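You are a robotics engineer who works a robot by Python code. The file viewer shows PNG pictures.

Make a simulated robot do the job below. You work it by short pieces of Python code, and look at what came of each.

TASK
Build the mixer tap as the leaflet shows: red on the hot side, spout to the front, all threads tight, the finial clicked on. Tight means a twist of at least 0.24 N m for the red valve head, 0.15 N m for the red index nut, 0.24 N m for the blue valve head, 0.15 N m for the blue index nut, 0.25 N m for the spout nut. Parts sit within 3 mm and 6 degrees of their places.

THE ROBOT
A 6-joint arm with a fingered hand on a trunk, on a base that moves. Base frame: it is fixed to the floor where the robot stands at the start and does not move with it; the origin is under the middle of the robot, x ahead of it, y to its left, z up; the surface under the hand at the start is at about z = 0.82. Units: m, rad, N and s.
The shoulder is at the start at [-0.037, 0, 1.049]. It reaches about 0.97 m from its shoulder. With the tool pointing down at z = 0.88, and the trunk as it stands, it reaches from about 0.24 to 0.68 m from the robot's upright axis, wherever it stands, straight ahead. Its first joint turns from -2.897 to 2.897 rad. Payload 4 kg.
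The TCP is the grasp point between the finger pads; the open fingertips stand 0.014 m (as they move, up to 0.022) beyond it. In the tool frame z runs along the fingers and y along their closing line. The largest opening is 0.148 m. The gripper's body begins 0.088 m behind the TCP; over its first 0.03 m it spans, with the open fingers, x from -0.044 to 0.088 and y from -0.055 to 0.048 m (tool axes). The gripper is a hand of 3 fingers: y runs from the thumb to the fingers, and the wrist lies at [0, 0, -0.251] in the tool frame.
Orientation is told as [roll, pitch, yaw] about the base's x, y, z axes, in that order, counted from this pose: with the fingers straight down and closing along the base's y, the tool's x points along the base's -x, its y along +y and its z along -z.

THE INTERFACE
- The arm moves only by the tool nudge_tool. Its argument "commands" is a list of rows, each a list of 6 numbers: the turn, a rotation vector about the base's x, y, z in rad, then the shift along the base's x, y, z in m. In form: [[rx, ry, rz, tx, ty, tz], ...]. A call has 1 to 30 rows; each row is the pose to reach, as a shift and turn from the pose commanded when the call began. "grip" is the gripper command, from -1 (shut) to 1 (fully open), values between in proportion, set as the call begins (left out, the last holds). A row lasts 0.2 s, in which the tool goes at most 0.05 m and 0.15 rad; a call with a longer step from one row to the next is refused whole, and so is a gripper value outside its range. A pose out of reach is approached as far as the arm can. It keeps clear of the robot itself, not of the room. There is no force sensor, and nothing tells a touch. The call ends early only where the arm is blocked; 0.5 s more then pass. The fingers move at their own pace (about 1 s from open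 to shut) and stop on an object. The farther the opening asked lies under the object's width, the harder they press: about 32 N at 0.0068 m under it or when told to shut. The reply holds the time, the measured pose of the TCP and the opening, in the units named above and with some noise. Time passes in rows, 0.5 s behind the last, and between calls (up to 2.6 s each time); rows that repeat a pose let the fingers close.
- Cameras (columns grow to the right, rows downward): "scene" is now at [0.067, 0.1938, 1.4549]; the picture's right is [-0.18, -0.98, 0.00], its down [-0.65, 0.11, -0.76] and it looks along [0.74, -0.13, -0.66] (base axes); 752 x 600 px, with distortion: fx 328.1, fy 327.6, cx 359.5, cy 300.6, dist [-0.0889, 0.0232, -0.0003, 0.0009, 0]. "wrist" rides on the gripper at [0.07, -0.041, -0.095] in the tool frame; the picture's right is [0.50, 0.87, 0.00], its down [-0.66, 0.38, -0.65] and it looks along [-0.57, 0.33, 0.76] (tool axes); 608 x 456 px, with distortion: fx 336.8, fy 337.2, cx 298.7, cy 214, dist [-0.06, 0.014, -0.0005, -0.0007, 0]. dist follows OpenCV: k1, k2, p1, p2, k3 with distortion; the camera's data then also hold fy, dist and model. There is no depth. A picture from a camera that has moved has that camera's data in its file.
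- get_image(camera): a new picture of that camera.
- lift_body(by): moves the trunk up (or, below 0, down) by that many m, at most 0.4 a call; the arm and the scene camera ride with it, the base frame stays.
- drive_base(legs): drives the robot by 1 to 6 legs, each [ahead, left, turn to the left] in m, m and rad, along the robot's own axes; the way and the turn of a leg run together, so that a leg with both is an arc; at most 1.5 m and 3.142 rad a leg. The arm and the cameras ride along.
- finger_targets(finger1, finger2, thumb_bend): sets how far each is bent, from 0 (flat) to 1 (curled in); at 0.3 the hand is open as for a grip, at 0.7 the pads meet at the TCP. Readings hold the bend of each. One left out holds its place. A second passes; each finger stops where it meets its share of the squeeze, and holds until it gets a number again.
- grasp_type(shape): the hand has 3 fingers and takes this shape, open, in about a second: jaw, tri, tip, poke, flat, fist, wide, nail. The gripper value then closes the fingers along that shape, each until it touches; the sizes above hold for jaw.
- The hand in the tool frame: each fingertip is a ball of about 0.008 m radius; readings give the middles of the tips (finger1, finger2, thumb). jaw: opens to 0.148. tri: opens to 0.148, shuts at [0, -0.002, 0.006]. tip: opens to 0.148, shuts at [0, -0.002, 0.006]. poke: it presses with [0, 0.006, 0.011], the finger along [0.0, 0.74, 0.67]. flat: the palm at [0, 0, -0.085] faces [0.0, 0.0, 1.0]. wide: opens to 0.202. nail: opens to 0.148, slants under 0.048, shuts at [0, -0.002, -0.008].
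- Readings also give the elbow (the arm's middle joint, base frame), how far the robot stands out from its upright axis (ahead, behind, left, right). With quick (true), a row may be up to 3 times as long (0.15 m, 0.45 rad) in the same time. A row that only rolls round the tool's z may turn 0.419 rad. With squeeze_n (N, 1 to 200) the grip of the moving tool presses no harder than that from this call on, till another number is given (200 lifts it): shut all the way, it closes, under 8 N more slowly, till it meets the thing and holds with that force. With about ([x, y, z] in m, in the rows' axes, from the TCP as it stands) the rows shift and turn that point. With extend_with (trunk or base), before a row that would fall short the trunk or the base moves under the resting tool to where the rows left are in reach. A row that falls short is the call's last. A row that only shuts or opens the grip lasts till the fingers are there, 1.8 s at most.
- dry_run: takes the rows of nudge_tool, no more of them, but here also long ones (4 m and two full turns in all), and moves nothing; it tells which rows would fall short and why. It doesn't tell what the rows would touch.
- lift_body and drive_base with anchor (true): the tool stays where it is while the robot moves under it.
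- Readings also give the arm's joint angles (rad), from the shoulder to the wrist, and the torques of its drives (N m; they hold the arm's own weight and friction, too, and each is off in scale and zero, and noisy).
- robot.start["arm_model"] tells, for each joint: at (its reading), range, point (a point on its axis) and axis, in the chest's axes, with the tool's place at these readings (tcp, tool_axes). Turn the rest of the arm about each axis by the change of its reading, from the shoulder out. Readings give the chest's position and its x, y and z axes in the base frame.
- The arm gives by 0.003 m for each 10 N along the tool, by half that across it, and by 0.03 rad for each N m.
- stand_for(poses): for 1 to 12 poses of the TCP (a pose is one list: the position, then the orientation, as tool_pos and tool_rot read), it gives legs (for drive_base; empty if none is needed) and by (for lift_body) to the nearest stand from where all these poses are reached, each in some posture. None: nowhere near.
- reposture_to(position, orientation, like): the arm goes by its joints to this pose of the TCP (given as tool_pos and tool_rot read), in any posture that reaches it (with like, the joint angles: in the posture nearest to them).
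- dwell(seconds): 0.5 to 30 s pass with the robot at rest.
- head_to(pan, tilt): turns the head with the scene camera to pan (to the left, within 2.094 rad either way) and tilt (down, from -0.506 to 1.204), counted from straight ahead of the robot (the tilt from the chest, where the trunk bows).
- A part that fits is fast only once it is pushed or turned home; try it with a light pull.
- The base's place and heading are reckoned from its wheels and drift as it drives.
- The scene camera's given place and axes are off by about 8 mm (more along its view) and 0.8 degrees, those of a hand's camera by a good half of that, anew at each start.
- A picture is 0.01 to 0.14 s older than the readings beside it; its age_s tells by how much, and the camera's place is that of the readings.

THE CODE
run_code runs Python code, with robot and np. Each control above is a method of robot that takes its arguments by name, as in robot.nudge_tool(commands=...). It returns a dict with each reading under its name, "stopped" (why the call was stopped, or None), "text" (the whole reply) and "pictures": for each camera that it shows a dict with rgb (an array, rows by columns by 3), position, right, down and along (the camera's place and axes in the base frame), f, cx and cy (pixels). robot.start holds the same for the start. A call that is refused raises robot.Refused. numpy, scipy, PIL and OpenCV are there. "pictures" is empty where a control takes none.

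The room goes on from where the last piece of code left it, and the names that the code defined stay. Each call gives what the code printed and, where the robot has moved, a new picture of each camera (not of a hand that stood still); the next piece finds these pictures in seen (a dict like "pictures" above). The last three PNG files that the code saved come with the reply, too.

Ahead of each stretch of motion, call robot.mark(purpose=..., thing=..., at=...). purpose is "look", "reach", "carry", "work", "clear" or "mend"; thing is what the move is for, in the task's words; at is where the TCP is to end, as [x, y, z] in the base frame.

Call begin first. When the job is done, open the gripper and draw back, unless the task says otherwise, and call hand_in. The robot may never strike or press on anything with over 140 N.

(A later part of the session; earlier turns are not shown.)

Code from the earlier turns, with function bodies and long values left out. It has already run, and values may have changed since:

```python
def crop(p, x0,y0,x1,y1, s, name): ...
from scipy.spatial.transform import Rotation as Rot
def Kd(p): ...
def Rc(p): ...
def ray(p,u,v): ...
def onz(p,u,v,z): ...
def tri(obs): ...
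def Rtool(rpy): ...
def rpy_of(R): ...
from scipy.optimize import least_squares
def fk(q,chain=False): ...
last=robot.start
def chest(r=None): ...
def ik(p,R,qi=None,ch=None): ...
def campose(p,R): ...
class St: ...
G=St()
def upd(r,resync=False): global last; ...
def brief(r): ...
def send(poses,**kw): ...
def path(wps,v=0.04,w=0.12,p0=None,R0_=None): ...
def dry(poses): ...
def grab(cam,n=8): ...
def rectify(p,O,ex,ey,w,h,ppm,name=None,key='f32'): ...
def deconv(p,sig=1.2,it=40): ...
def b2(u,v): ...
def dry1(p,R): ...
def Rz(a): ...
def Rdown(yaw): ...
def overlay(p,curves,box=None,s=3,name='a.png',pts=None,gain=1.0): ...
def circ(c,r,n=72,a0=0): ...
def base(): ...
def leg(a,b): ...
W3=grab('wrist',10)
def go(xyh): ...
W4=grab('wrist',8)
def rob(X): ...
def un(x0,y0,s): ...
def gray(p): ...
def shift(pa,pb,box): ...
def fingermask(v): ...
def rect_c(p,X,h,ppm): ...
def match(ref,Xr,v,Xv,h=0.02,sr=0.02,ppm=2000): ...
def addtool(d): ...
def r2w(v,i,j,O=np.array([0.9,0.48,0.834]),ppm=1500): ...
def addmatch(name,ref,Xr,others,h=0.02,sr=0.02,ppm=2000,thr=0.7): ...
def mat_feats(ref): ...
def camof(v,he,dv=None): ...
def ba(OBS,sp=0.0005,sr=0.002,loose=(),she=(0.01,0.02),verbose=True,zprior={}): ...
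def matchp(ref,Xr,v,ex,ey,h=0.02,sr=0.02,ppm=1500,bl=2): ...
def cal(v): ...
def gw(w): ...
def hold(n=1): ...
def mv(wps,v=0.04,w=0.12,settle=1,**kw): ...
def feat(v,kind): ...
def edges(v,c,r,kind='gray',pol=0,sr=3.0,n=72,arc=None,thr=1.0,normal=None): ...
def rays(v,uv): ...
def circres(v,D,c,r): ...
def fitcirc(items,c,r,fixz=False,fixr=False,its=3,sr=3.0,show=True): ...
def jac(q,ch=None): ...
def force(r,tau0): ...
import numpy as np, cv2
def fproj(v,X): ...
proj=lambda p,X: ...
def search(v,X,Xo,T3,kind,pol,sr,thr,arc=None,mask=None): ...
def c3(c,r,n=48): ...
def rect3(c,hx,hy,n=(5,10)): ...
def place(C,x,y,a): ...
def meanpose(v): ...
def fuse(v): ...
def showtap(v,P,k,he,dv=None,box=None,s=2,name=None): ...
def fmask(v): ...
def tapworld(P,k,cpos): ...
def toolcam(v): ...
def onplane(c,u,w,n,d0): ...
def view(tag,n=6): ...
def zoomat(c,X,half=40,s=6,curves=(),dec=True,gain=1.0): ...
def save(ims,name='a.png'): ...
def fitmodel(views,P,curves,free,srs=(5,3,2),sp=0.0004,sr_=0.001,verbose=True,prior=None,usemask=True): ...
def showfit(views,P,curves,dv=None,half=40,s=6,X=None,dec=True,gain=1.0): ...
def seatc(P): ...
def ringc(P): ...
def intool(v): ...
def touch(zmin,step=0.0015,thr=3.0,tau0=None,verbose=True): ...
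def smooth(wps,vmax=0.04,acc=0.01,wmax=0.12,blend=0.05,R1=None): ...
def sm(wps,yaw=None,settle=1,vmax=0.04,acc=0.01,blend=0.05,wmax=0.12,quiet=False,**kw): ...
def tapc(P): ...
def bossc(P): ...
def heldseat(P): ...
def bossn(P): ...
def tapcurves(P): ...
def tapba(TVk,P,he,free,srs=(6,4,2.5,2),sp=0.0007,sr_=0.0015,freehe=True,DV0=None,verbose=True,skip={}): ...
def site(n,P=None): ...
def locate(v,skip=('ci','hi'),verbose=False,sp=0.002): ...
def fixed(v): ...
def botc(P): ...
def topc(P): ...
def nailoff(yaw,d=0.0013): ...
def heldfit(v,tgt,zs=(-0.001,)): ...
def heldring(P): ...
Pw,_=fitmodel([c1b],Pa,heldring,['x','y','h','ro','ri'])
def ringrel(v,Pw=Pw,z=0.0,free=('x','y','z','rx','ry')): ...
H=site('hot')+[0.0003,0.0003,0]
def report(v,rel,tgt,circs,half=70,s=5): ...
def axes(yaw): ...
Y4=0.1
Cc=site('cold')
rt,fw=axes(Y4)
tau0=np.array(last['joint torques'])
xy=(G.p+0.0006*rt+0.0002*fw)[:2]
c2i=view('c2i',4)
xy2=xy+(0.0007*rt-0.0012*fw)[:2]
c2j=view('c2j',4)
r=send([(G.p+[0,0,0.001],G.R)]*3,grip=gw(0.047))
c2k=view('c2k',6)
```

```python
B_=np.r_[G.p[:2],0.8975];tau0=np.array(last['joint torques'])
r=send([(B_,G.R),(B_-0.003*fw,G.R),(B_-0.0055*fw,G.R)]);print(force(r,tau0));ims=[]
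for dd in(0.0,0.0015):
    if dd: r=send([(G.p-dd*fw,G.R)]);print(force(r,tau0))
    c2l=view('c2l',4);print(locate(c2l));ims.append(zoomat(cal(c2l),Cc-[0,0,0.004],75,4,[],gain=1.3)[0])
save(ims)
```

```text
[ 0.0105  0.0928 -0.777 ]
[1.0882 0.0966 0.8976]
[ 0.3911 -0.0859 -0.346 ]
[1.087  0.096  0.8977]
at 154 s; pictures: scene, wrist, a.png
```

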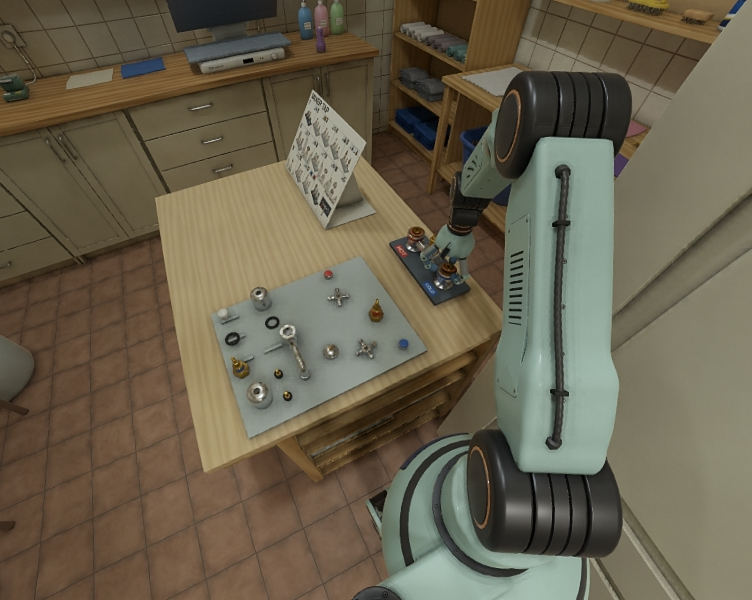

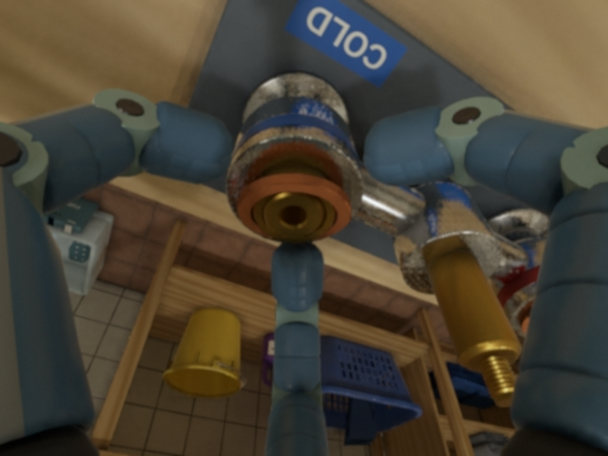

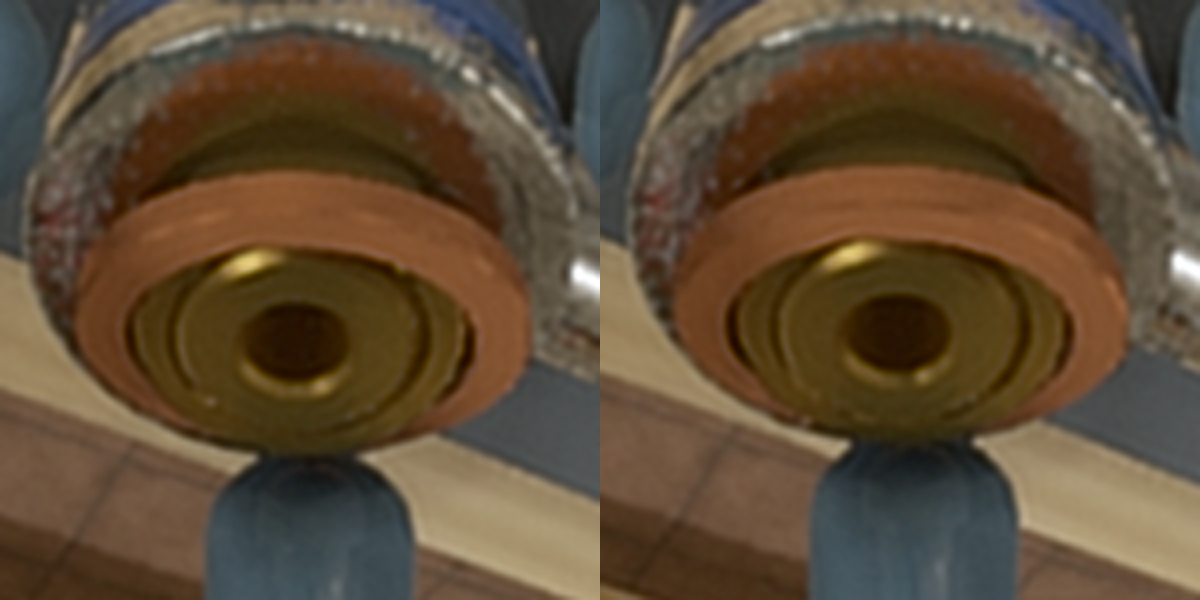

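```python
for v in(c2k,c2l):
    w=fixed(v);ax_=np.cross([0,0,1.],fw)*0.22
    Pk,_=fitmodel([w],dict(Pw,x=Cc[0]+0.0005,y=Cc[1]+0.0003,z=0.9015,rx=ax_[0],ry=ax_[1],ri=0.0147),heldring,['x','y','z','rx','ry'],srs=(7,4,2))
    n=Rot.from_rotvec([Pk['rx'],Pk['ry'],0]).apply([0,0,1]);X=np.array([Pk['x'],Pk['y'],Pk['z']]);print('tilt',np.degrees(np.arccos(n[2])),'low side dir',np.degrees(np.arctan2(n[1],n[0])),'off fw,rt',(X-Cc)@fw*1000,(X-Cc)@rt*1000,'fw dir',np.degrees(np.arctan2(fw[1],fw[0])))
print(last['fingertips'])
save(showfit([w],Pk,heldring,half=70,s=5,gain=1.3))
```

```text
c2k  {'top': (31, 0.3), 'bot': (21, 0.39), 'ib': (5, 0.6)}
x=1093.03(0.21) y=99.00(0.17) z=902.63(0.34) rx=-137.21(5.87) ry=226.95(6.15)
tilt 15.194778937373057 low side dir 31.15650863500505 off fw,rt -0.3238377223506776 0.22575357705750257 fw dir 35.72957795130823
   c2l  {'top': (34, 0.35), 'bot': (22, 0.18), 'ib': (7, 0.9)}
x=1092.93(0.21) y=98.42(0.15) z=902.91(0.29) rx=-126.38(4.85) ry=248.82(5.07)
tilt 15.989897259486499 low side dir 26.92733281358759 off fw,rt -0.751421987957395 -0.18224324660875985 fw dir 35.72957795130823
[[0.0269, 0.0151, -0.008], [-0.0273, 0.0144, -0.008], [0.0003, -0.0318, -0.0078]]
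at 154 s; pictures: a.png
```

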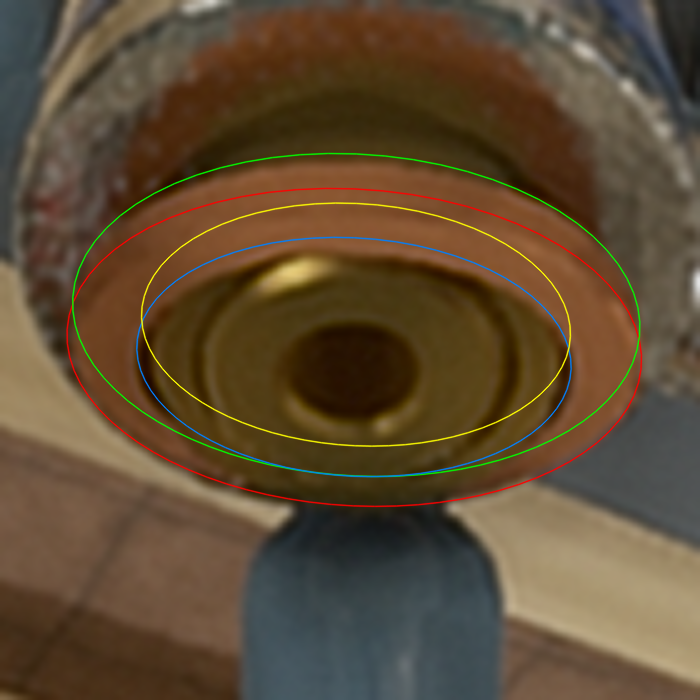

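```python
r=send([(G.p-[0,0,0.0015],G.R),(G.p-[0,0,0.0015]-0.0015*fw,G.R)]);print(force(r,tau0))
c2m=view('c2m',4);print(locate(c2m));save([zoomat(cal(c2m),Cc-[0,0,0.004],75,4,[],gain=1.3)[0]])
```

```text
[-0.2197 -0.6555 -1.534 ]
[1.0869 0.0955 0.8964]
at 155 s; pictures: scene, wrist, a.png
```

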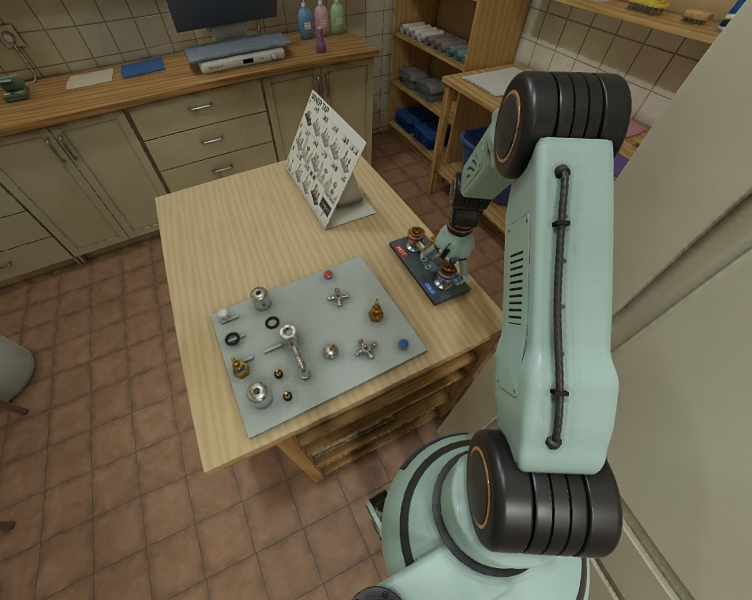

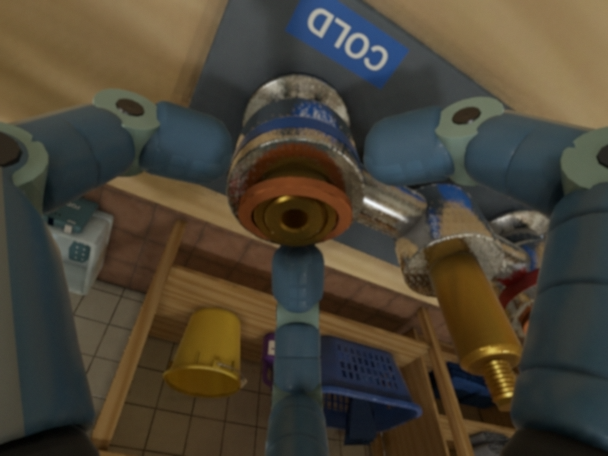

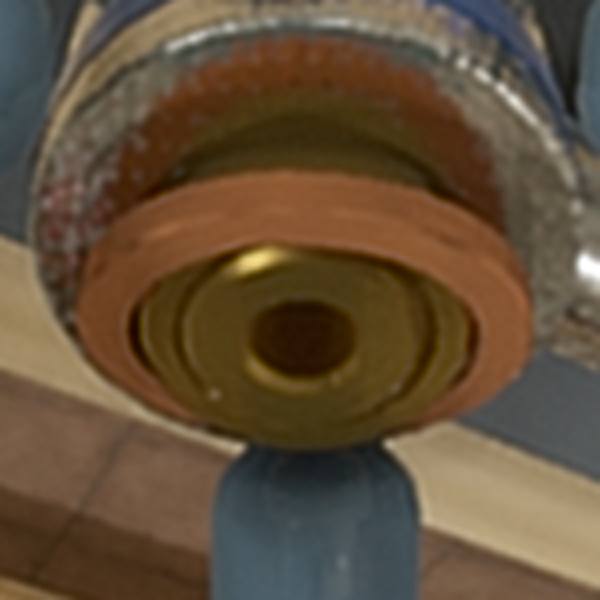

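```python
offc=np.array([-0.0013,0.0003,0])   # command minus true near the cold valve
u209=np.array([np.cos(np.radians(209)),np.sin(np.radians(209)),0]);f1=G.R@np.array([0.0269,0.0151,0])
def at(Rr,z): return np.r_[(Cc+Rr*u209-f1+offc)[:2],z]
r=sm([G.p+0.004*fw+[0,0,0.018],at(0.0185,0.9145),at(0.0185,0.910)],vmax=0.015,acc=0.008,blend=0.01,settle=0);tau0=np.array(r['joint torques'])
c2n=view('c2n',3);ims=[zoomat(cal(c2n),Cc,75,3,[],gain=1.3)[0]]
for Rr,z in[(0.0195,0.906),(0.021,0.903)]:
    r=send([(at(Rr,z),G.R)]);print(force(r,tau0));c2n=view('c2n',3);ims.append(zoomat(cal(c2n),Cc,75,3,[],gain=1.3)[0])
save(ims)
```

```text
5 p [1.1057 0.078  0.9096] rpy [0.001 0.    0.098] w 0.0478 q [ 0.57  0.72  0.    1.7   0.06  0.66 -0.6 ] stop None t 156.1
[-0.1235  0.2006  0.4275]
[-0.2716  0.6001 -0.0532]
at 157 s; pictures: scene, wrist, a.png
```

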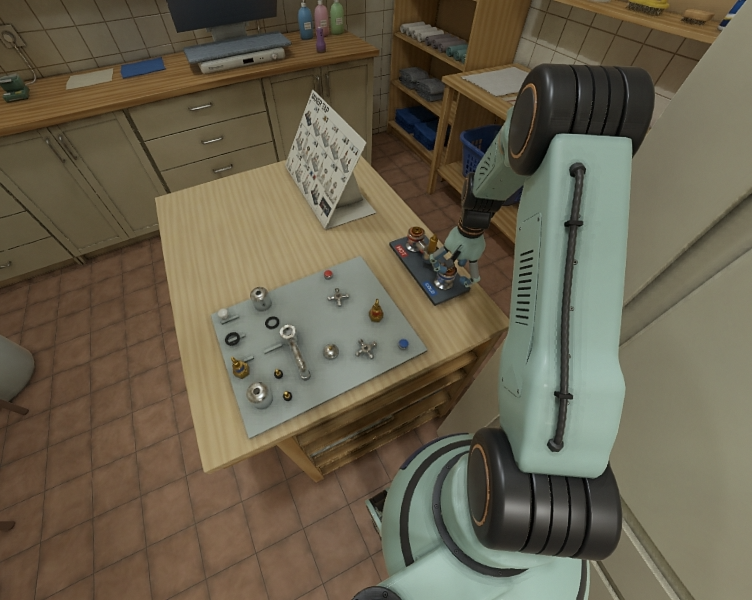

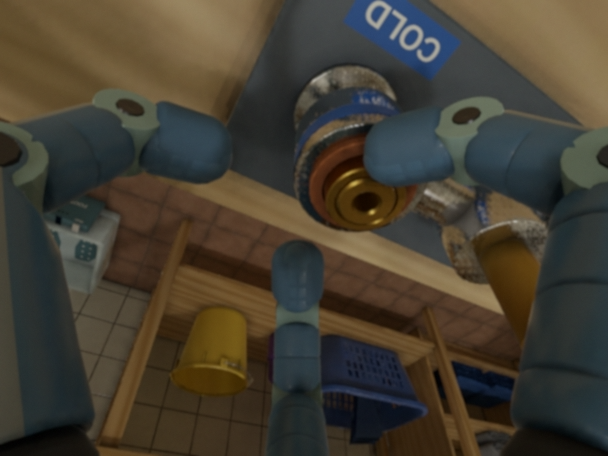

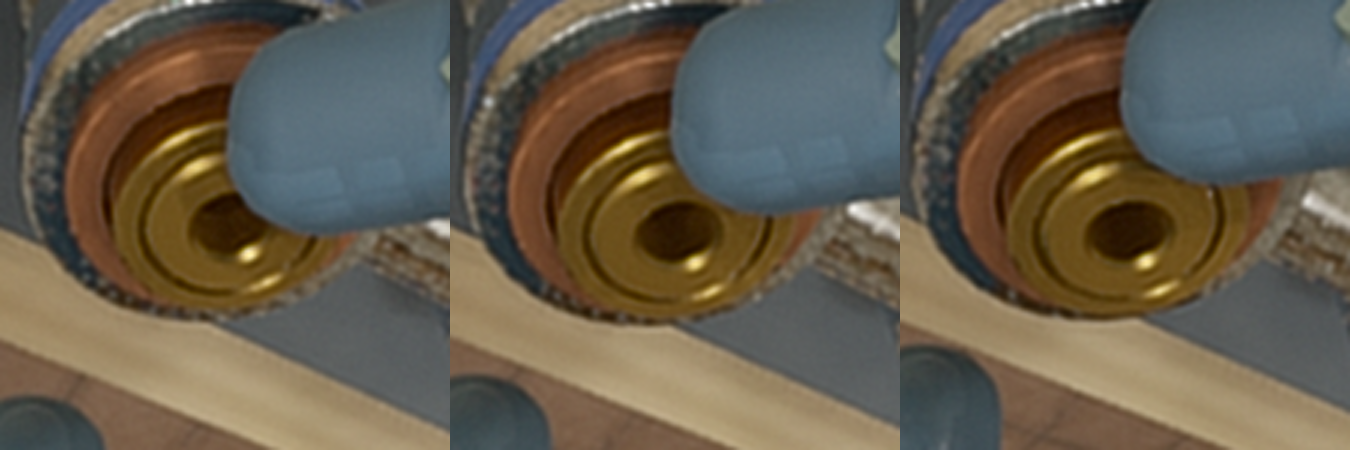

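```python
def topmap(c,x0,y1,w,h,z=0.8305,ppm=3500,dec=True):
    im=rectify(deconv(c,1.1,20) if dec else c,np.array([x0,y1,z]),np.array([1.,0,0]),np.array([0,-1.,0]),w,h,ppm)
    for x in np.arange(np.ceil(x0/0.05)*0.05,x0+w,0.05): cv2.putText(im,'%.2f'%x,(int((x-x0)*ppm)-20,14),0,0.5,(255,255,255),1);cv2.line(im,(int((x-x0)*ppm),18),(int((x-x0)*ppm),30),(255,255,255))
    for y in np.arange(np.floor(y1/0.05)*0.05,y1-h,-0.05): cv2.putText(im,'%.2f'%y,(14,int((y1-y)*ppm)+5),0,0.5,(255,255,255),1);cv2.line(im,(0,int((y1-y)*ppm)),(12,int((y1-y)*ppm)),(255,255,255))
    return im
for v in(W3,W4):
    Pr,_=fitmodel([v],dict(Pw,x=0.728,y=0.094,z=0.8305),heldring,['x','y'],srs=(5,3,2),verbose=False);v['pt']=v['pt']+[0.7268-Pr['x'],0.0936-Pr['y'],0];print(Pr['x'],Pr['y'],cal(v)['position'])
save([topmap(cal(v),0.47,0.12,0.24,0.26,ppm=3000) for v in(W3,W4)])
```

```text
0.7246870078849039 0.09251999745699431 [ 0.674  -0.2582  1.2108]
0.7287848286459048 0.09231989000458027 [ 0.7842 -0.1305  1.2104]
at 157 s; pictures: a.png
```

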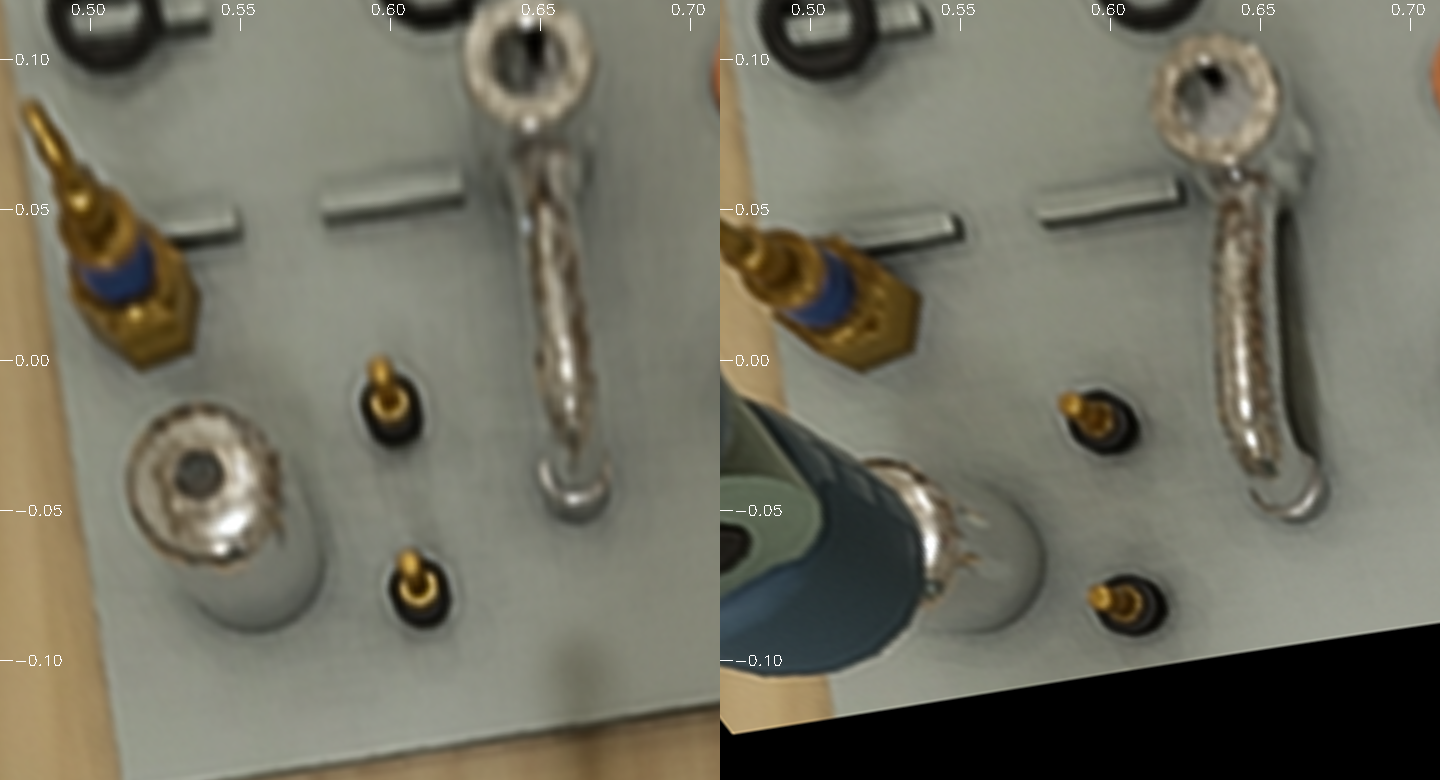

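```python
robot.mark(purpose='reach',thing='jumper',at=[0.6015,-0.02,0.858])
r=sm([G.p+[0,0,0.05],[1.04,0.07,0.97]],vmax=0.04,acc=0.015,settle=0)
r=robot.grasp_type(shape='jaw');upd(r)
YJ=0.5
r=sm([[0.68,0.0,0.97],[0.6005,-0.02,0.95],[0.6005,-0.02,0.895]],yaw=YJ,vmax=0.045,acc=0.012,settle=2,grip=gw(0.028),squeeze_n=10);j1a=view('j1a',8)
def jumpc(P):
    x,y,z=P['x'],P['y'],P['z']
    return {'bot':(c3([x,y,z],P['r']),'gray',1,[(195,345)]),'top':(c3([x,y,z+P['h']],P['r']),'gray',1,[(0,50),(130,180)])}
Pj,dv=fitmodel([j1a],dict(x=0.6015,y=-0.02,z=0.8305,r=0.0095,h=0.007),jumpc,['x','y','r','h'],srs=(7,4,2))
save([zoomat(cal(j1a),[Pj['x'],Pj['y'],0.843],45,8,[circ([Pj['x'],Pj['y'],0.8305],Pj['r']),circ([Pj['x'],Pj['y'],0.8305+Pj['h']],Pj['r']),circ([Pj['x'],Pj['y'],0.8585],0.0035)],gain=1.4)[0]])
```

```text
6 p [1.0403 0.0691 0.97  ] rpy [ 0.001 -0.002  0.098] w 0.0478 q [ 0.46  0.55  0.    1.82  0.04  0.72 -0.48] stop None t 158.9
17 p [ 0.6014 -0.0221  0.8962] rpy [0.001 0.003 0.499] w 0.0279 q [-0.5   0.64  0.    1.95 -0.06  0.5   0.18] stop None t 163.4
   j1a  {'bot': (20, 0.08), 'top': (14, 0.11)}
x=603.74(0.14) y=-22.37(0.19) r=10.25(0.17) h=6.85(1.01)
at 163 s; pictures: scene, wrist, a.png
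```

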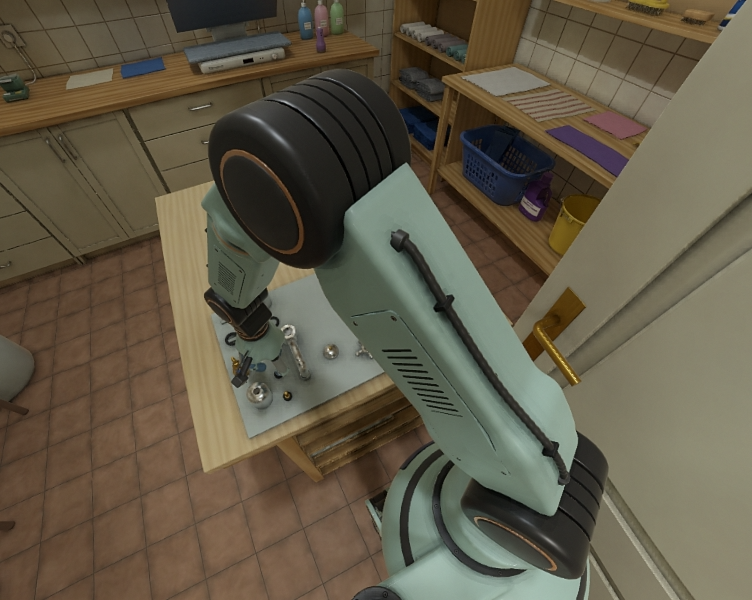

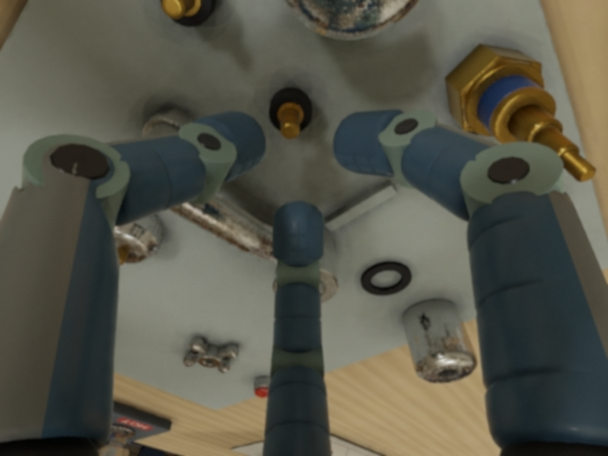

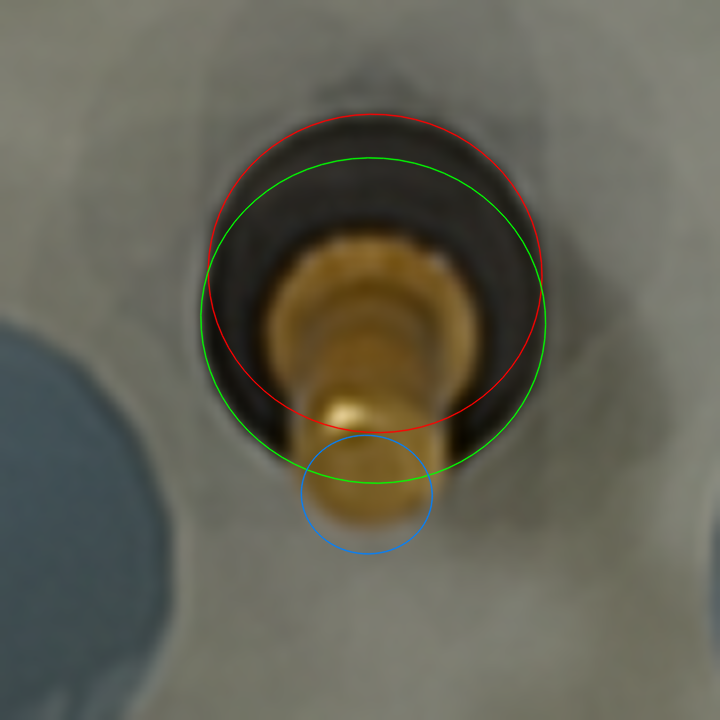

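```python
d=np.array([Pj['x'],Pj['y'],0])-j1a['pt'];xy=G.p[:2]+d[:2]
r=sm([np.r_[xy,0.875],np.r_[xy,0.8535]],vmax=0.015,acc=0.008,blend=0.01,settle=1,grip=gw(0.02));j1b=view('j1b',4)
Pj2,dv=fitmodel([j1b],Pj,jumpc,['x','y'],srs=(6,4,2),usemask=False);print((np.array([Pj2['x'],Pj2['y'],Pj2['z']])-j1b['pt'])*1000)
r=send(hold(2),grip=-1,squeeze_n=8);print(brief(r),r['fingertips']);j1c=view('j1c',4)
robot.mark(purpose='carry',thing='jumper',at=[float(H[0]),float(H[1]),0.929])
r=mv([(G.p+[0,0,0.016],None,0.008)],settle=0);j1d=view('j1d',4)
save([zoomat(cal(v),v['pt']-[0,0,0.015],55,4,gain=1.4)[0] for v in(j1b,j1c,j1d)])
```

```text
6 p [ 0.6049 -0.0229  0.8542] rpy [0.003 0.003 0.496] w 0.0202 q [-0.49  0.73  0.    1.95 -0.07  0.41  0.18] stop None t 165.1
   j1b  {'bot': (17, 0.12), 'top': (10, 0.85)}
x=604.97(0.09) y=-21.56(0.08)
[  0.0973   1.4574 -23.2459]
p [ 0.6046 -0.0229  0.8546] rpy [0.    0.001 0.498] w 0.0116 q [-0.49  0.73  0.    1.95 -0.08  0.41  0.18] stop None t 166.2 [[0.0142, 0.0081, 0.0064], [-0.0121, 0.0064, 0.0064], [-0.0002, -0.0143, 0.0058]]
p [ 0.6054 -0.0228  0.8697] rpy [0.002 0.001 0.498] w 0.0111 q [-0.49  0.69  0.    1.96 -0.07  0.44  0.18] stop None t 167.0
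at 167 s; pictures: scene, wrist, a.png
```

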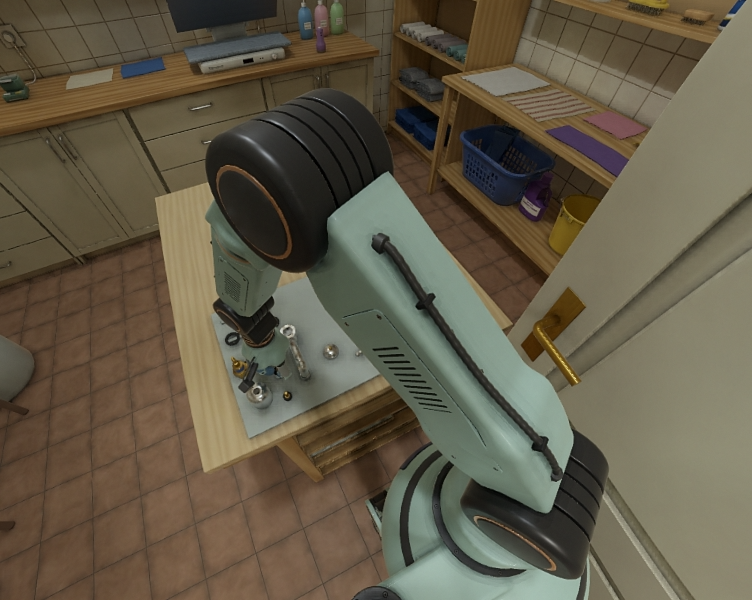

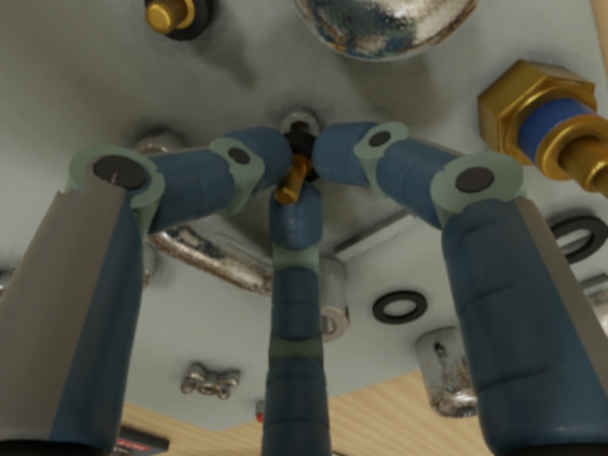

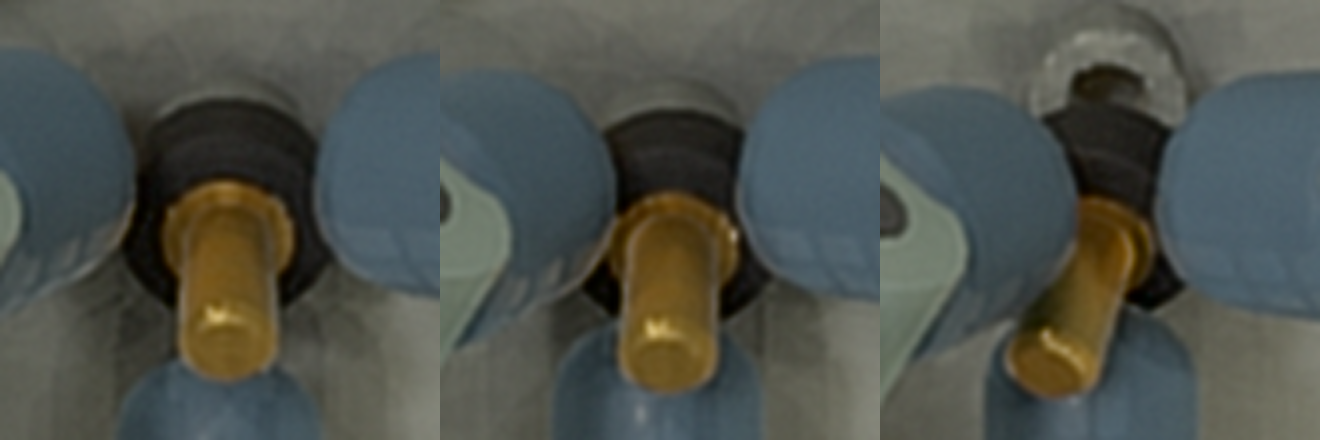

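```python
def jumpc(P):
    x,y,z=P['x'],P['y'],P['z']
    return {'bot':(c3([x,y,z],P['r']),'gray',1,[(205,335)]),'top':(c3([x,y,z+P['h']],P['r']),'gray',1,[(10,50),(130,170)]),
            'col':(c3([x,y,z+P['hc']],P['rc']),'RB',-1,[(330,20),(160,210)]),'colb':(c3([x,y,z+P['h']],P['rc']),'RB',-1,[(220,320)]),'tip':(c3([x,y,z+P['hs']],P['rs']),'RB',-1,[(0,180)])}
X=tri([(cal(j1a),*proj(cal(j1a),onz(cal(j1a),290.3,130.2,0.855))[0]),(cal(j1b),*(un(*zoomat(cal(j1b),j1b['pt']-[0,0,0.015],55,4)[1],4)(229,345)))]);print(X)
o=cal(j1a)['position'];z0=0.838;b0=onz(cal(j1a),*proj(cal(j1a),[Pj['x'],Pj['y'],0.8305])[0],z0)
Pj3,dv=fitmodel([j1a,j1b],dict(x=b0[0],y=b0[1],z=z0,r=0.0098,h=0.0065,hc=0.008,rc=0.006,hs=0.022,rs=0.004),jumpc,['x','y','z','r','h','hc','rc','hs','rs'],srs=(6,4,2),usemask=False)
save(showfit([j1a,j1b],Pj3,jumpc,dv,half=40,s=6,gain=1.4)+[zoomat(cal(j1d),j1d['pt']-[0,0,0.02],60,4,gain=1.6)[0]])
print(j1d['pt'],j1b['pt'])
```

```text
(array([ 0.6018, -0.0258,  0.8626]), [array([-1.5,  0.2]), array([ 2. , -0.3])])
   j1a [ 0.5 -0.1  0.  -0.  -0.1  0. ] {'bot': (17, 0.14), 'top': (11, 0.23), 'col': (13, 0.19), 'colb': (13, 0.22), 'tip': (24, 0.1)}
   j1b [-0.5  0.1 -0.  -0.1 -0.2 -0. ] {'bot': (16, 0.15), 'top': (9, 0.64), 'col': (11, 0.1), 'colb': (14, 0.14), 'tip': (25, 0.1)}
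x=602.31(0.70) y=-25.41(1.06) z=837.57(2.46) r=9.39(0.18) h=8.65(0.38) hc=8.92(0.54) rc=5.85(0.12) hs=23.64(0.58) rs=3.87(0.10)
[ 0.6053 -0.0222  0.8696] [ 0.6049 -0.023   0.8537]
at 167 s; pictures: a.png
```

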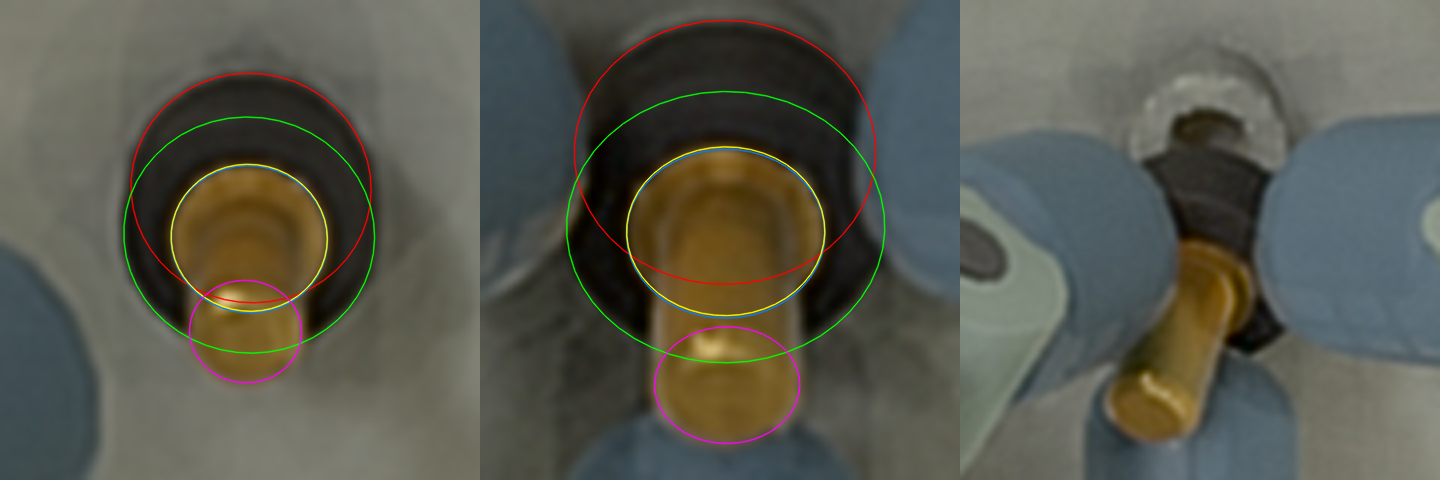

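```python
def jumpt(P):
    n=Rot.from_rotvec([P['rx'],P['ry'],0]).as_matrix();c=np.array([P['x'],P['y'],P['z']])
    def cc(h,r):
        X,Xo,T=c3([0,0,h],r,48);return X@n.T+c,Xo@n.T+c,T@n.T
    return {'bot':(cc(0,0.0096),'gray',1,[(260,330)]),'top':(cc(0.008,0.0096),'gray',1,[(20,70)]),'col':(cc(0.0093,0.00585),'RB',-1,[(290,40)]),'tip':(cc(0.0236,0.00387),'RB',-1,[(30,210)])}
c=cal(j1d);x0,y0=zoomat(c,j1d['pt']-[0,0,0.02],60,4)[1];U=un(x0,y0,4)
Xc=onz(c,*U(250,283),0.8635);o,rr=ray(c,*U(192,402));
ts=np.linspace(0.08,0.14,6001);dd=np.linalg.norm(o+ts[:,None]*rr-Xc,axis=1);k=np.where(dd<0.0143)[0];Xt=o+ts[k[0]]*rr;n=(Xt-Xc)/np.linalg.norm(Xt-Xc);print(Xc-j1d['pt'],n)
rv=np.cross([0,0,1.],n);rv*=np.arccos(n[2])/np.linalg.norm(rv);B0=Xc-0.0093*n
Pk,_=fitmodel([j1d],dict(x=B0[0],y=B0[1],z=B0[2],rx=rv[0],ry=rv[1]),jumpt,['x','y','z','rx','ry'],srs=(3,2),usemask=False,prior=dict(z=(B0[2],0.001)))
n=Rot.from_rotvec([Pk['rx'],Pk['ry'],0]).apply([0,0,1]);B0=np.array([Pk['x'],Pk['y'],Pk['z']]);print('tilt',np.degrees(np.arccos(n[2])),'toward',np.degrees(np.arctan2(n[1],n[0])),'pin end',B0-0.006*n,'rel',B0-j1d['pt'])
def holdc(P): return {'o':(c3([P['x'],P['y'],P['z']],P['ro']),'gray',-1,[(190,350)]),'i':(c3([P['x'],P['y'],P['z']],P['ri']),'gray',1,[(190,350)])}
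Ph_,_=fitmodel([j1d],dict(x=0.6023,y=-0.0254,z=0.8375,ro=0.0095,ri=0.005),holdc,['x','y','ro','ri'],srs=(3,2),usemask=False)
save(showfit([j1d],Pk,lambda P:{**jumpt(P),**holdc(Ph_)},half=50,s=7,gain=1.6))
```

```text
[-0.0028 -0.0032 -0.0061] [0.3932 0.0055 0.9194]
   j1d  {'col': (9, 0.16), 'tip': (25, 0.5)}
x=600.85(0.35) y=-25.34(0.66) z=854.73(0.63) rx=-8.34(36.94) ry=332.50(31.87)
tilt 19.056887186889877 toward 1.4374253822965382 pin end [ 0.5989 -0.0254  0.8491] rel [-0.0045 -0.0031 -0.0148]
   j1d  {'i': (21, 0.15)}
x=602.77(0.15) y=-25.35(0.21) ro=9.50(50.00) ri=4.26(0.18)
at 167 s; pictures: a.png
```

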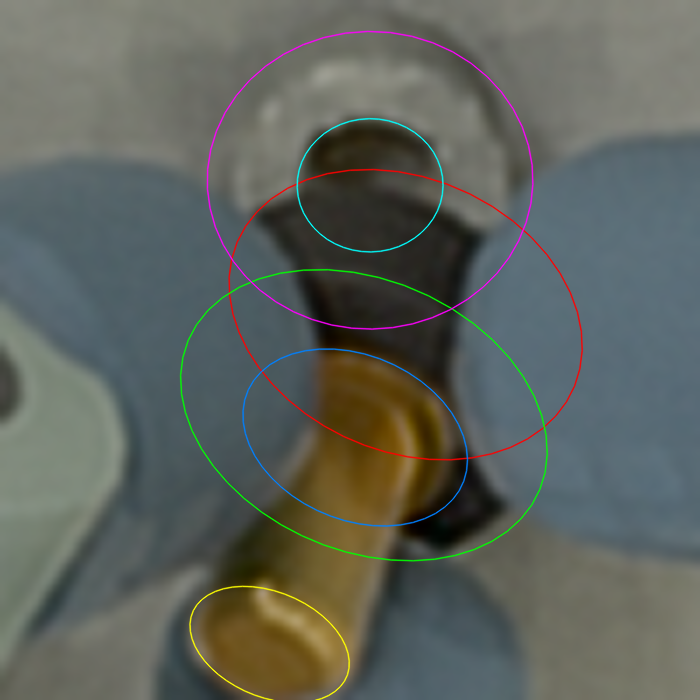

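```python
Cs_=jumpt(Pk);allX=np.vstack([C[0][0] for C in {**Cs_,**holdc(Ph_)}.values()]);x0,y0=zoomat(c,np.vstack([np.vstack([C[0][0],C[0][0][:1]]) for C in {**Cs_,**holdc(Ph_)}.values()]).mean(0),50,7)[1];U=un(x0,y0,7)
pts={'bot':[(265,212),(310,193),(355,188),(410,196),(450,215),(482,240)],'top':[(440,548),(475,535),(505,510)],'col':[(330,352),(380,366),(420,395),(443,440),(437,490),(412,518)],'tip':[(197,620),(205,660),(240,690),(290,699),(330,685),(350,660)]}
def fres(x):
    P=dict(x=x[0],y=x[1],z=x[2],rx=x[3],ry=x[4]);n=Rot.from_rotvec([x[3],x[4],0]).as_matrix();out=[]
    for k,(h,r_) in dict(bot=(0,0.0094),top=(0.008,0.0094),col=(0.0093,0.00585),tip=(0.0236,0.0039)).items():
        uv=proj(c,c3([0,0,h],r_,720)[0]@n.T+x[:3]);out+=[np.min(np.linalg.norm(uv-U(*p),axis=1)) for p in pts[k]]
    return np.r_[out,(x[2]-0.8535)/0.002]
s=least_squares(fres,[0.601,-0.025,0.853,0,0.3],x_scale=[.001,.001,.001,.05,.05],diff_step=None,method='trf',jac='3-point');from scipy.optimize import minimize
s=minimize(lambda y:(fres(y*[.001,.001,.001,.05,.05])**2).sum(),s.x/[.001,.001,.001,.05,.05],method='Powell');x=s.x*[.001,.001,.001,.05,.05];print(s.fun)
Pk=dict(x=x[0],y=x[1],z=x[2],rx=x[3],ry=x[4]);n=Rot.from_rotvec([Pk['rx'],Pk['ry'],0]).apply([0,0,1]);B0=x[:3];print('tilt',np.degrees(np.arccos(n[2])),'toward',np.degrees(np.arctan2(n[1],n[0])),'base',B0,'pin end',B0-0.006*n,'rel',B0-j1d['pt'])
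save(showfit([j1d],Pk,lambda P:{**jumpt(P),**holdc(dict(Ph_,ro=0.0083))},half=50,s=6,gain=1.6))
```

```text
3.9615427227076907
tilt 13.763353403265207 toward -0.20498874085039248 base [ 0.6035 -0.0241  0.8522] pin end [ 0.602  -0.0241  0.8463] rel [-0.0018 -0.0019 -0.0174]
at 167 s; pictures: a.png
```

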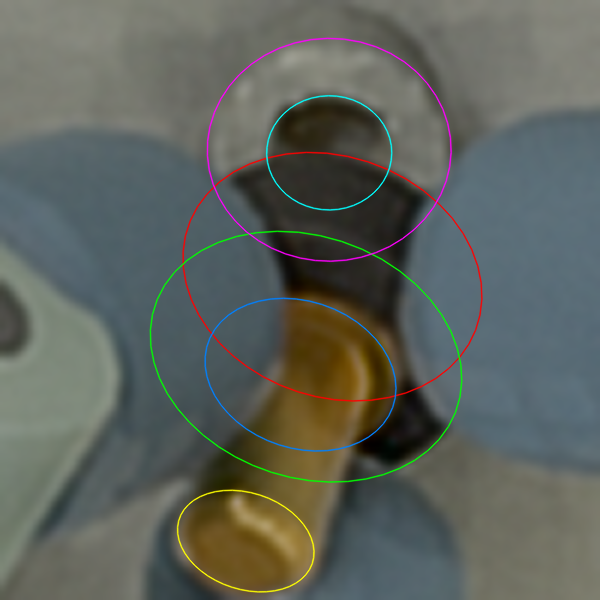

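```python
robot.mark(purpose='mend',thing='jumper: set it back in its holder',at=[0.6,-0.024,0.855])
E=B0-0.006*n;Rt_=Rot.from_rotvec([0,-np.radians(12),0]).as_matrix();offj=G.p-j1d['pt']
def poseE(Et,Rr): return (Et+Rr@(j1d['pt']-E)+offj,Rr@Rdown(YJ))
Et=np.array([0.6027,-0.0250,0.842])
ps=path([poseE((E+Et)/2+[0,0,0.001],Rot.from_rotvec([0,-np.radians(6),0]).as_matrix()),poseE(Et,Rt_)],v=0.005,w=0.06);r=send(ps+[ps[-1]]);print(brief(r));tau0=np.array(r['joint torques'])
j1e=view('j1e',5);ims=[zoomat(cal(j1e),[0.6028,-0.0254,0.848],50,5,[circ([0.6028,-0.0254,0.8375],0.0083),circ([0.6028,-0.0254,0.8375],0.0043)],gain=1.6)[0]]
print(touch(G.p[2]-0.0125,step=0.0025,thr=1.8,tau0=tau0));j1f=view('j1f',5)
ims.append(zoomat(cal(j1f),[0.6028,-0.0254,0.848],50,5,[circ([0.6028,-0.0254,0.8375],0.0096),circ([0.6028,-0.0254,0.8611],0.0039)],gain=1.6)[0]);save(ims)
```

```text
p [ 0.6007 -0.0234  0.8664] rpy [-0.098 -0.185  0.507] w 0.0112 q [-0.59  0.76  0.    1.82 -0.33  0.66  0.48] stop None t 168.3
 z 0.8628 [0.6, -0.0235, 0.8629] [ 0.2  0.7 -0.3] 0.0114
 z 0.8603 [0.6001, -0.0235, 0.8609] [ 0.   0.6 -0.1] 0.0114
 z 0.8578 [0.6009, -0.0227, 0.8583] [ 0.7  1.2 -0.8] 0.0114
 z 0.8553 [0.6004, -0.0233, 0.8557] [-0.3  0.2 -2.2] 0.0115
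(True, array([-0.3002,  0.1889, -2.1633]))
at 171 s; pictures: scene, wrist, a.png
```

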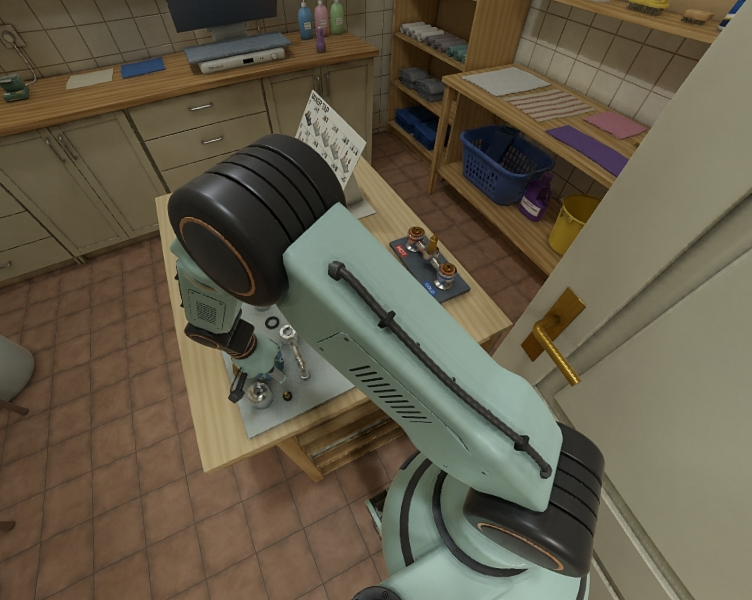

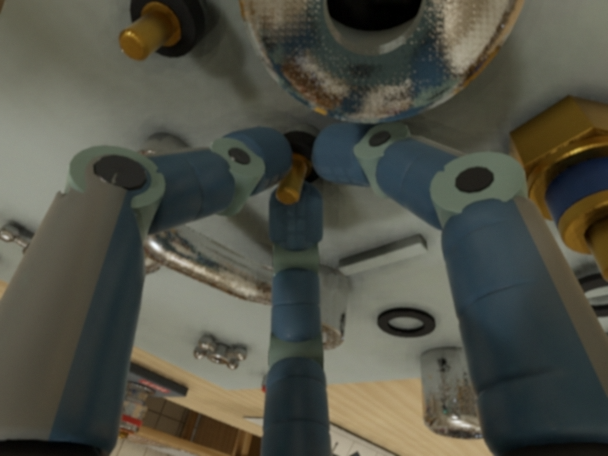

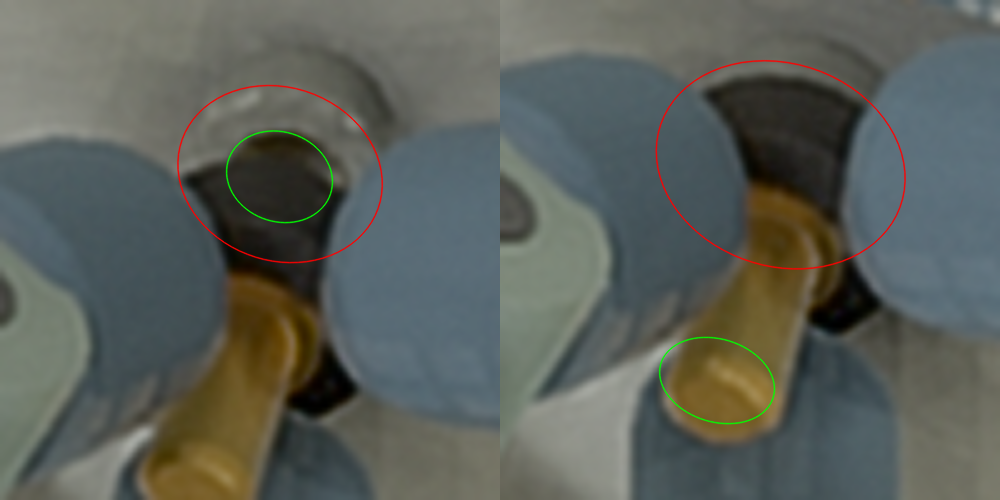

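```python
r=send(hold(2),grip=gw(0.022))
r=mv([(np.array([0.6027,-0.0252,0.863])+[offj[0],offj[1],0],Rdown(YJ))],v=0.005,w=0.07,settle=1);j1g=view('j1g',6)
Pj4,dv=fitmodel([j1a,j1b,j1f][:2]+[j1g],Pj3,jumpc,['x','y','z','r','h','hc','rc','hs','rs'],srs=(6,4,2),usemask=False)
Pj5,_=fitmodel([j1g],Pj4,jumpc,['x','y'],srs=(4,2),usemask=False);print((np.array([Pj5['x'],Pj5['y'],Pj5['z']])-j1g['pt'])*1000,last['fingertips'])
save(showfit([j1g],Pj5,jumpc,half=45,s=6,gain=1.4))
```

```text
p [ 0.6027 -0.0255  0.8616] rpy [-0.002 -0.002  0.498] w 0.0224 q [-0.5   0.7   0.    1.96 -0.09  0.43  0.2 ] stop None t 173.0
   j1a [ 0.6 -0.   0.1  0.1 -0.1  0. ] {'bot': (17, 0.14), 'top': (11, 0.24), 'col': (13, 0.15), 'colb': (13, 0.2), 'tip': (24, 0.09)}
   j1b [-0.3  0.3  0.1 -0.1 -0.2 -0. ] {'bot': (16, 0.15), 'top': (9, 0.69), 'col': (11, 0.06), 'colb': (14, 0.11), 'tip': (25, 0.08)}
   j1g [-0.3 -0.2 -0.1  0.   0.   0. ] {'bot': (17, 0.24), 'top': (9, 0.47), 'col': (12, 0.14), 'colb': (14, 0.1), 'tip': (25, 0.16)}
x=602.31(0.65) y=-25.52(1.02) z=838.11(2.27) r=9.33(0.17) h=8.71(0.32) hc=8.93(0.42) rc=5.84(0.11) hs=23.63(0.52) rs=3.83(0.09)
   j1g  {'bot': (17, 0.27), 'top': (9, 0.45), 'col': (12, 0.16), 'colb': (14, 0.08), 'tip': (25, 0.14)}
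x=602.64(0.04) y=-25.23(0.04)
[ -1.0543  -0.0245 -24.5029] [[0.0152, 0.0103, 0.0056], [-0.0164, 0.0088, 0.005], [0.0005, -0.0188, 0.0059]]
at 173 s; pictures: scene, wrist, a.png
```

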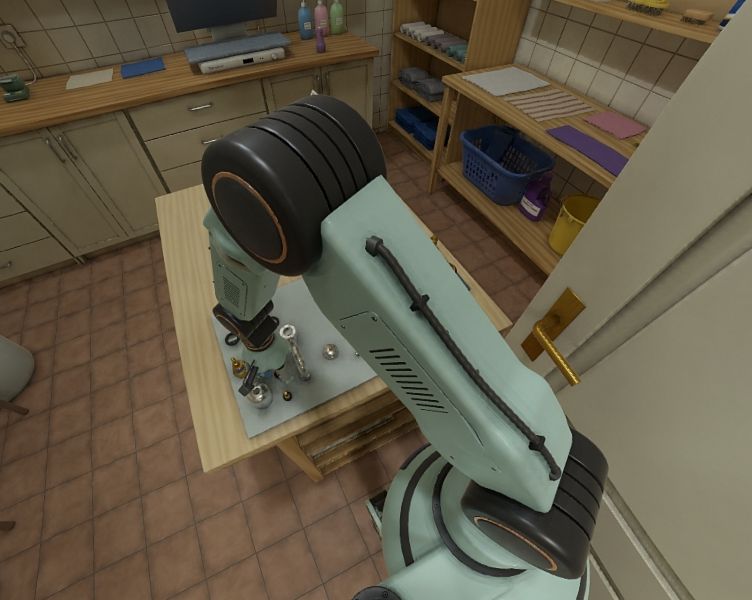

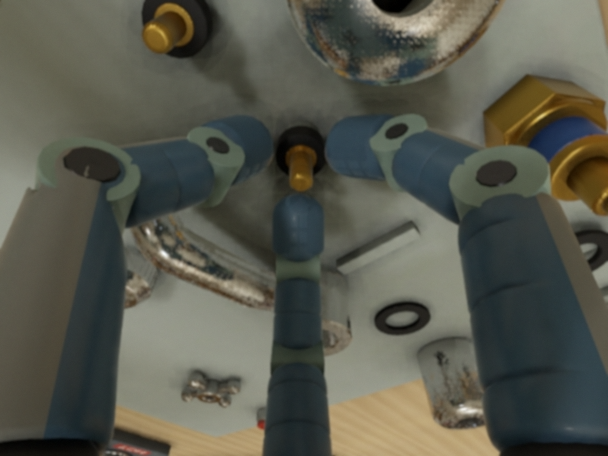

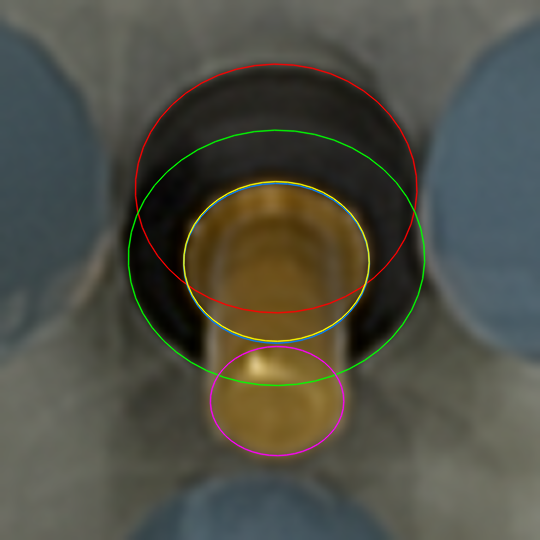

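```python
X=tri([(cal(j1g),160,37),(cal(j1f),139,42)]);print(X)
def jumpB(P):
    d=jumpc(P);return {'tip':(d['tip'][0],'RB',-1,[(40,220)]),'col':(d['col'][0],'RB',-1,[(270,60)]),'top':(d['top'][0],'gray',1,[(30,90)])}
PjB,dv=fitmodel([j1d,j1e,j1f,j1g],dict(Pj4,x=X[0][0],y=X[0][1],z=X[0][2]-0.0236),jumpB,['x','y','z'],srs=(6,4,2),usemask=False)
```

```text
(array([ 0.6118, -0.0838,  0.8587]), [array([0., 0.]), array([-0., -0.])])
   j1d [-0.4  0.2  0.   0.   0.2 -0.1] {'tip': (24, 0.13), 'col': (10, 0.31), 'top': (7, 1.2)}
   j1e [ 0.1  0.2 -0.  -0.1 -0.   0.1] {'tip': (25, 0.33), 'col': (12, 0.06), 'top': (5, 0.46)}
   j1f [ 0.3 -0.2 -0.3 -0.  -0.1  0.1] {'tip': (25, 0.38), 'col': (17, 0.12), 'top': (5, 0.42)}
   j1g [-0.1 -0.1  0.3 -0.1  0.2 -0. ] {'tip': (24, 0.13), 'col': (18, 0.18), 'top': (7, 1.06)}
x=611.23(0.24) y=-84.19(0.20) z=838.32(0.31)
at 173 s; pictures: none, as the robot has not moved
```

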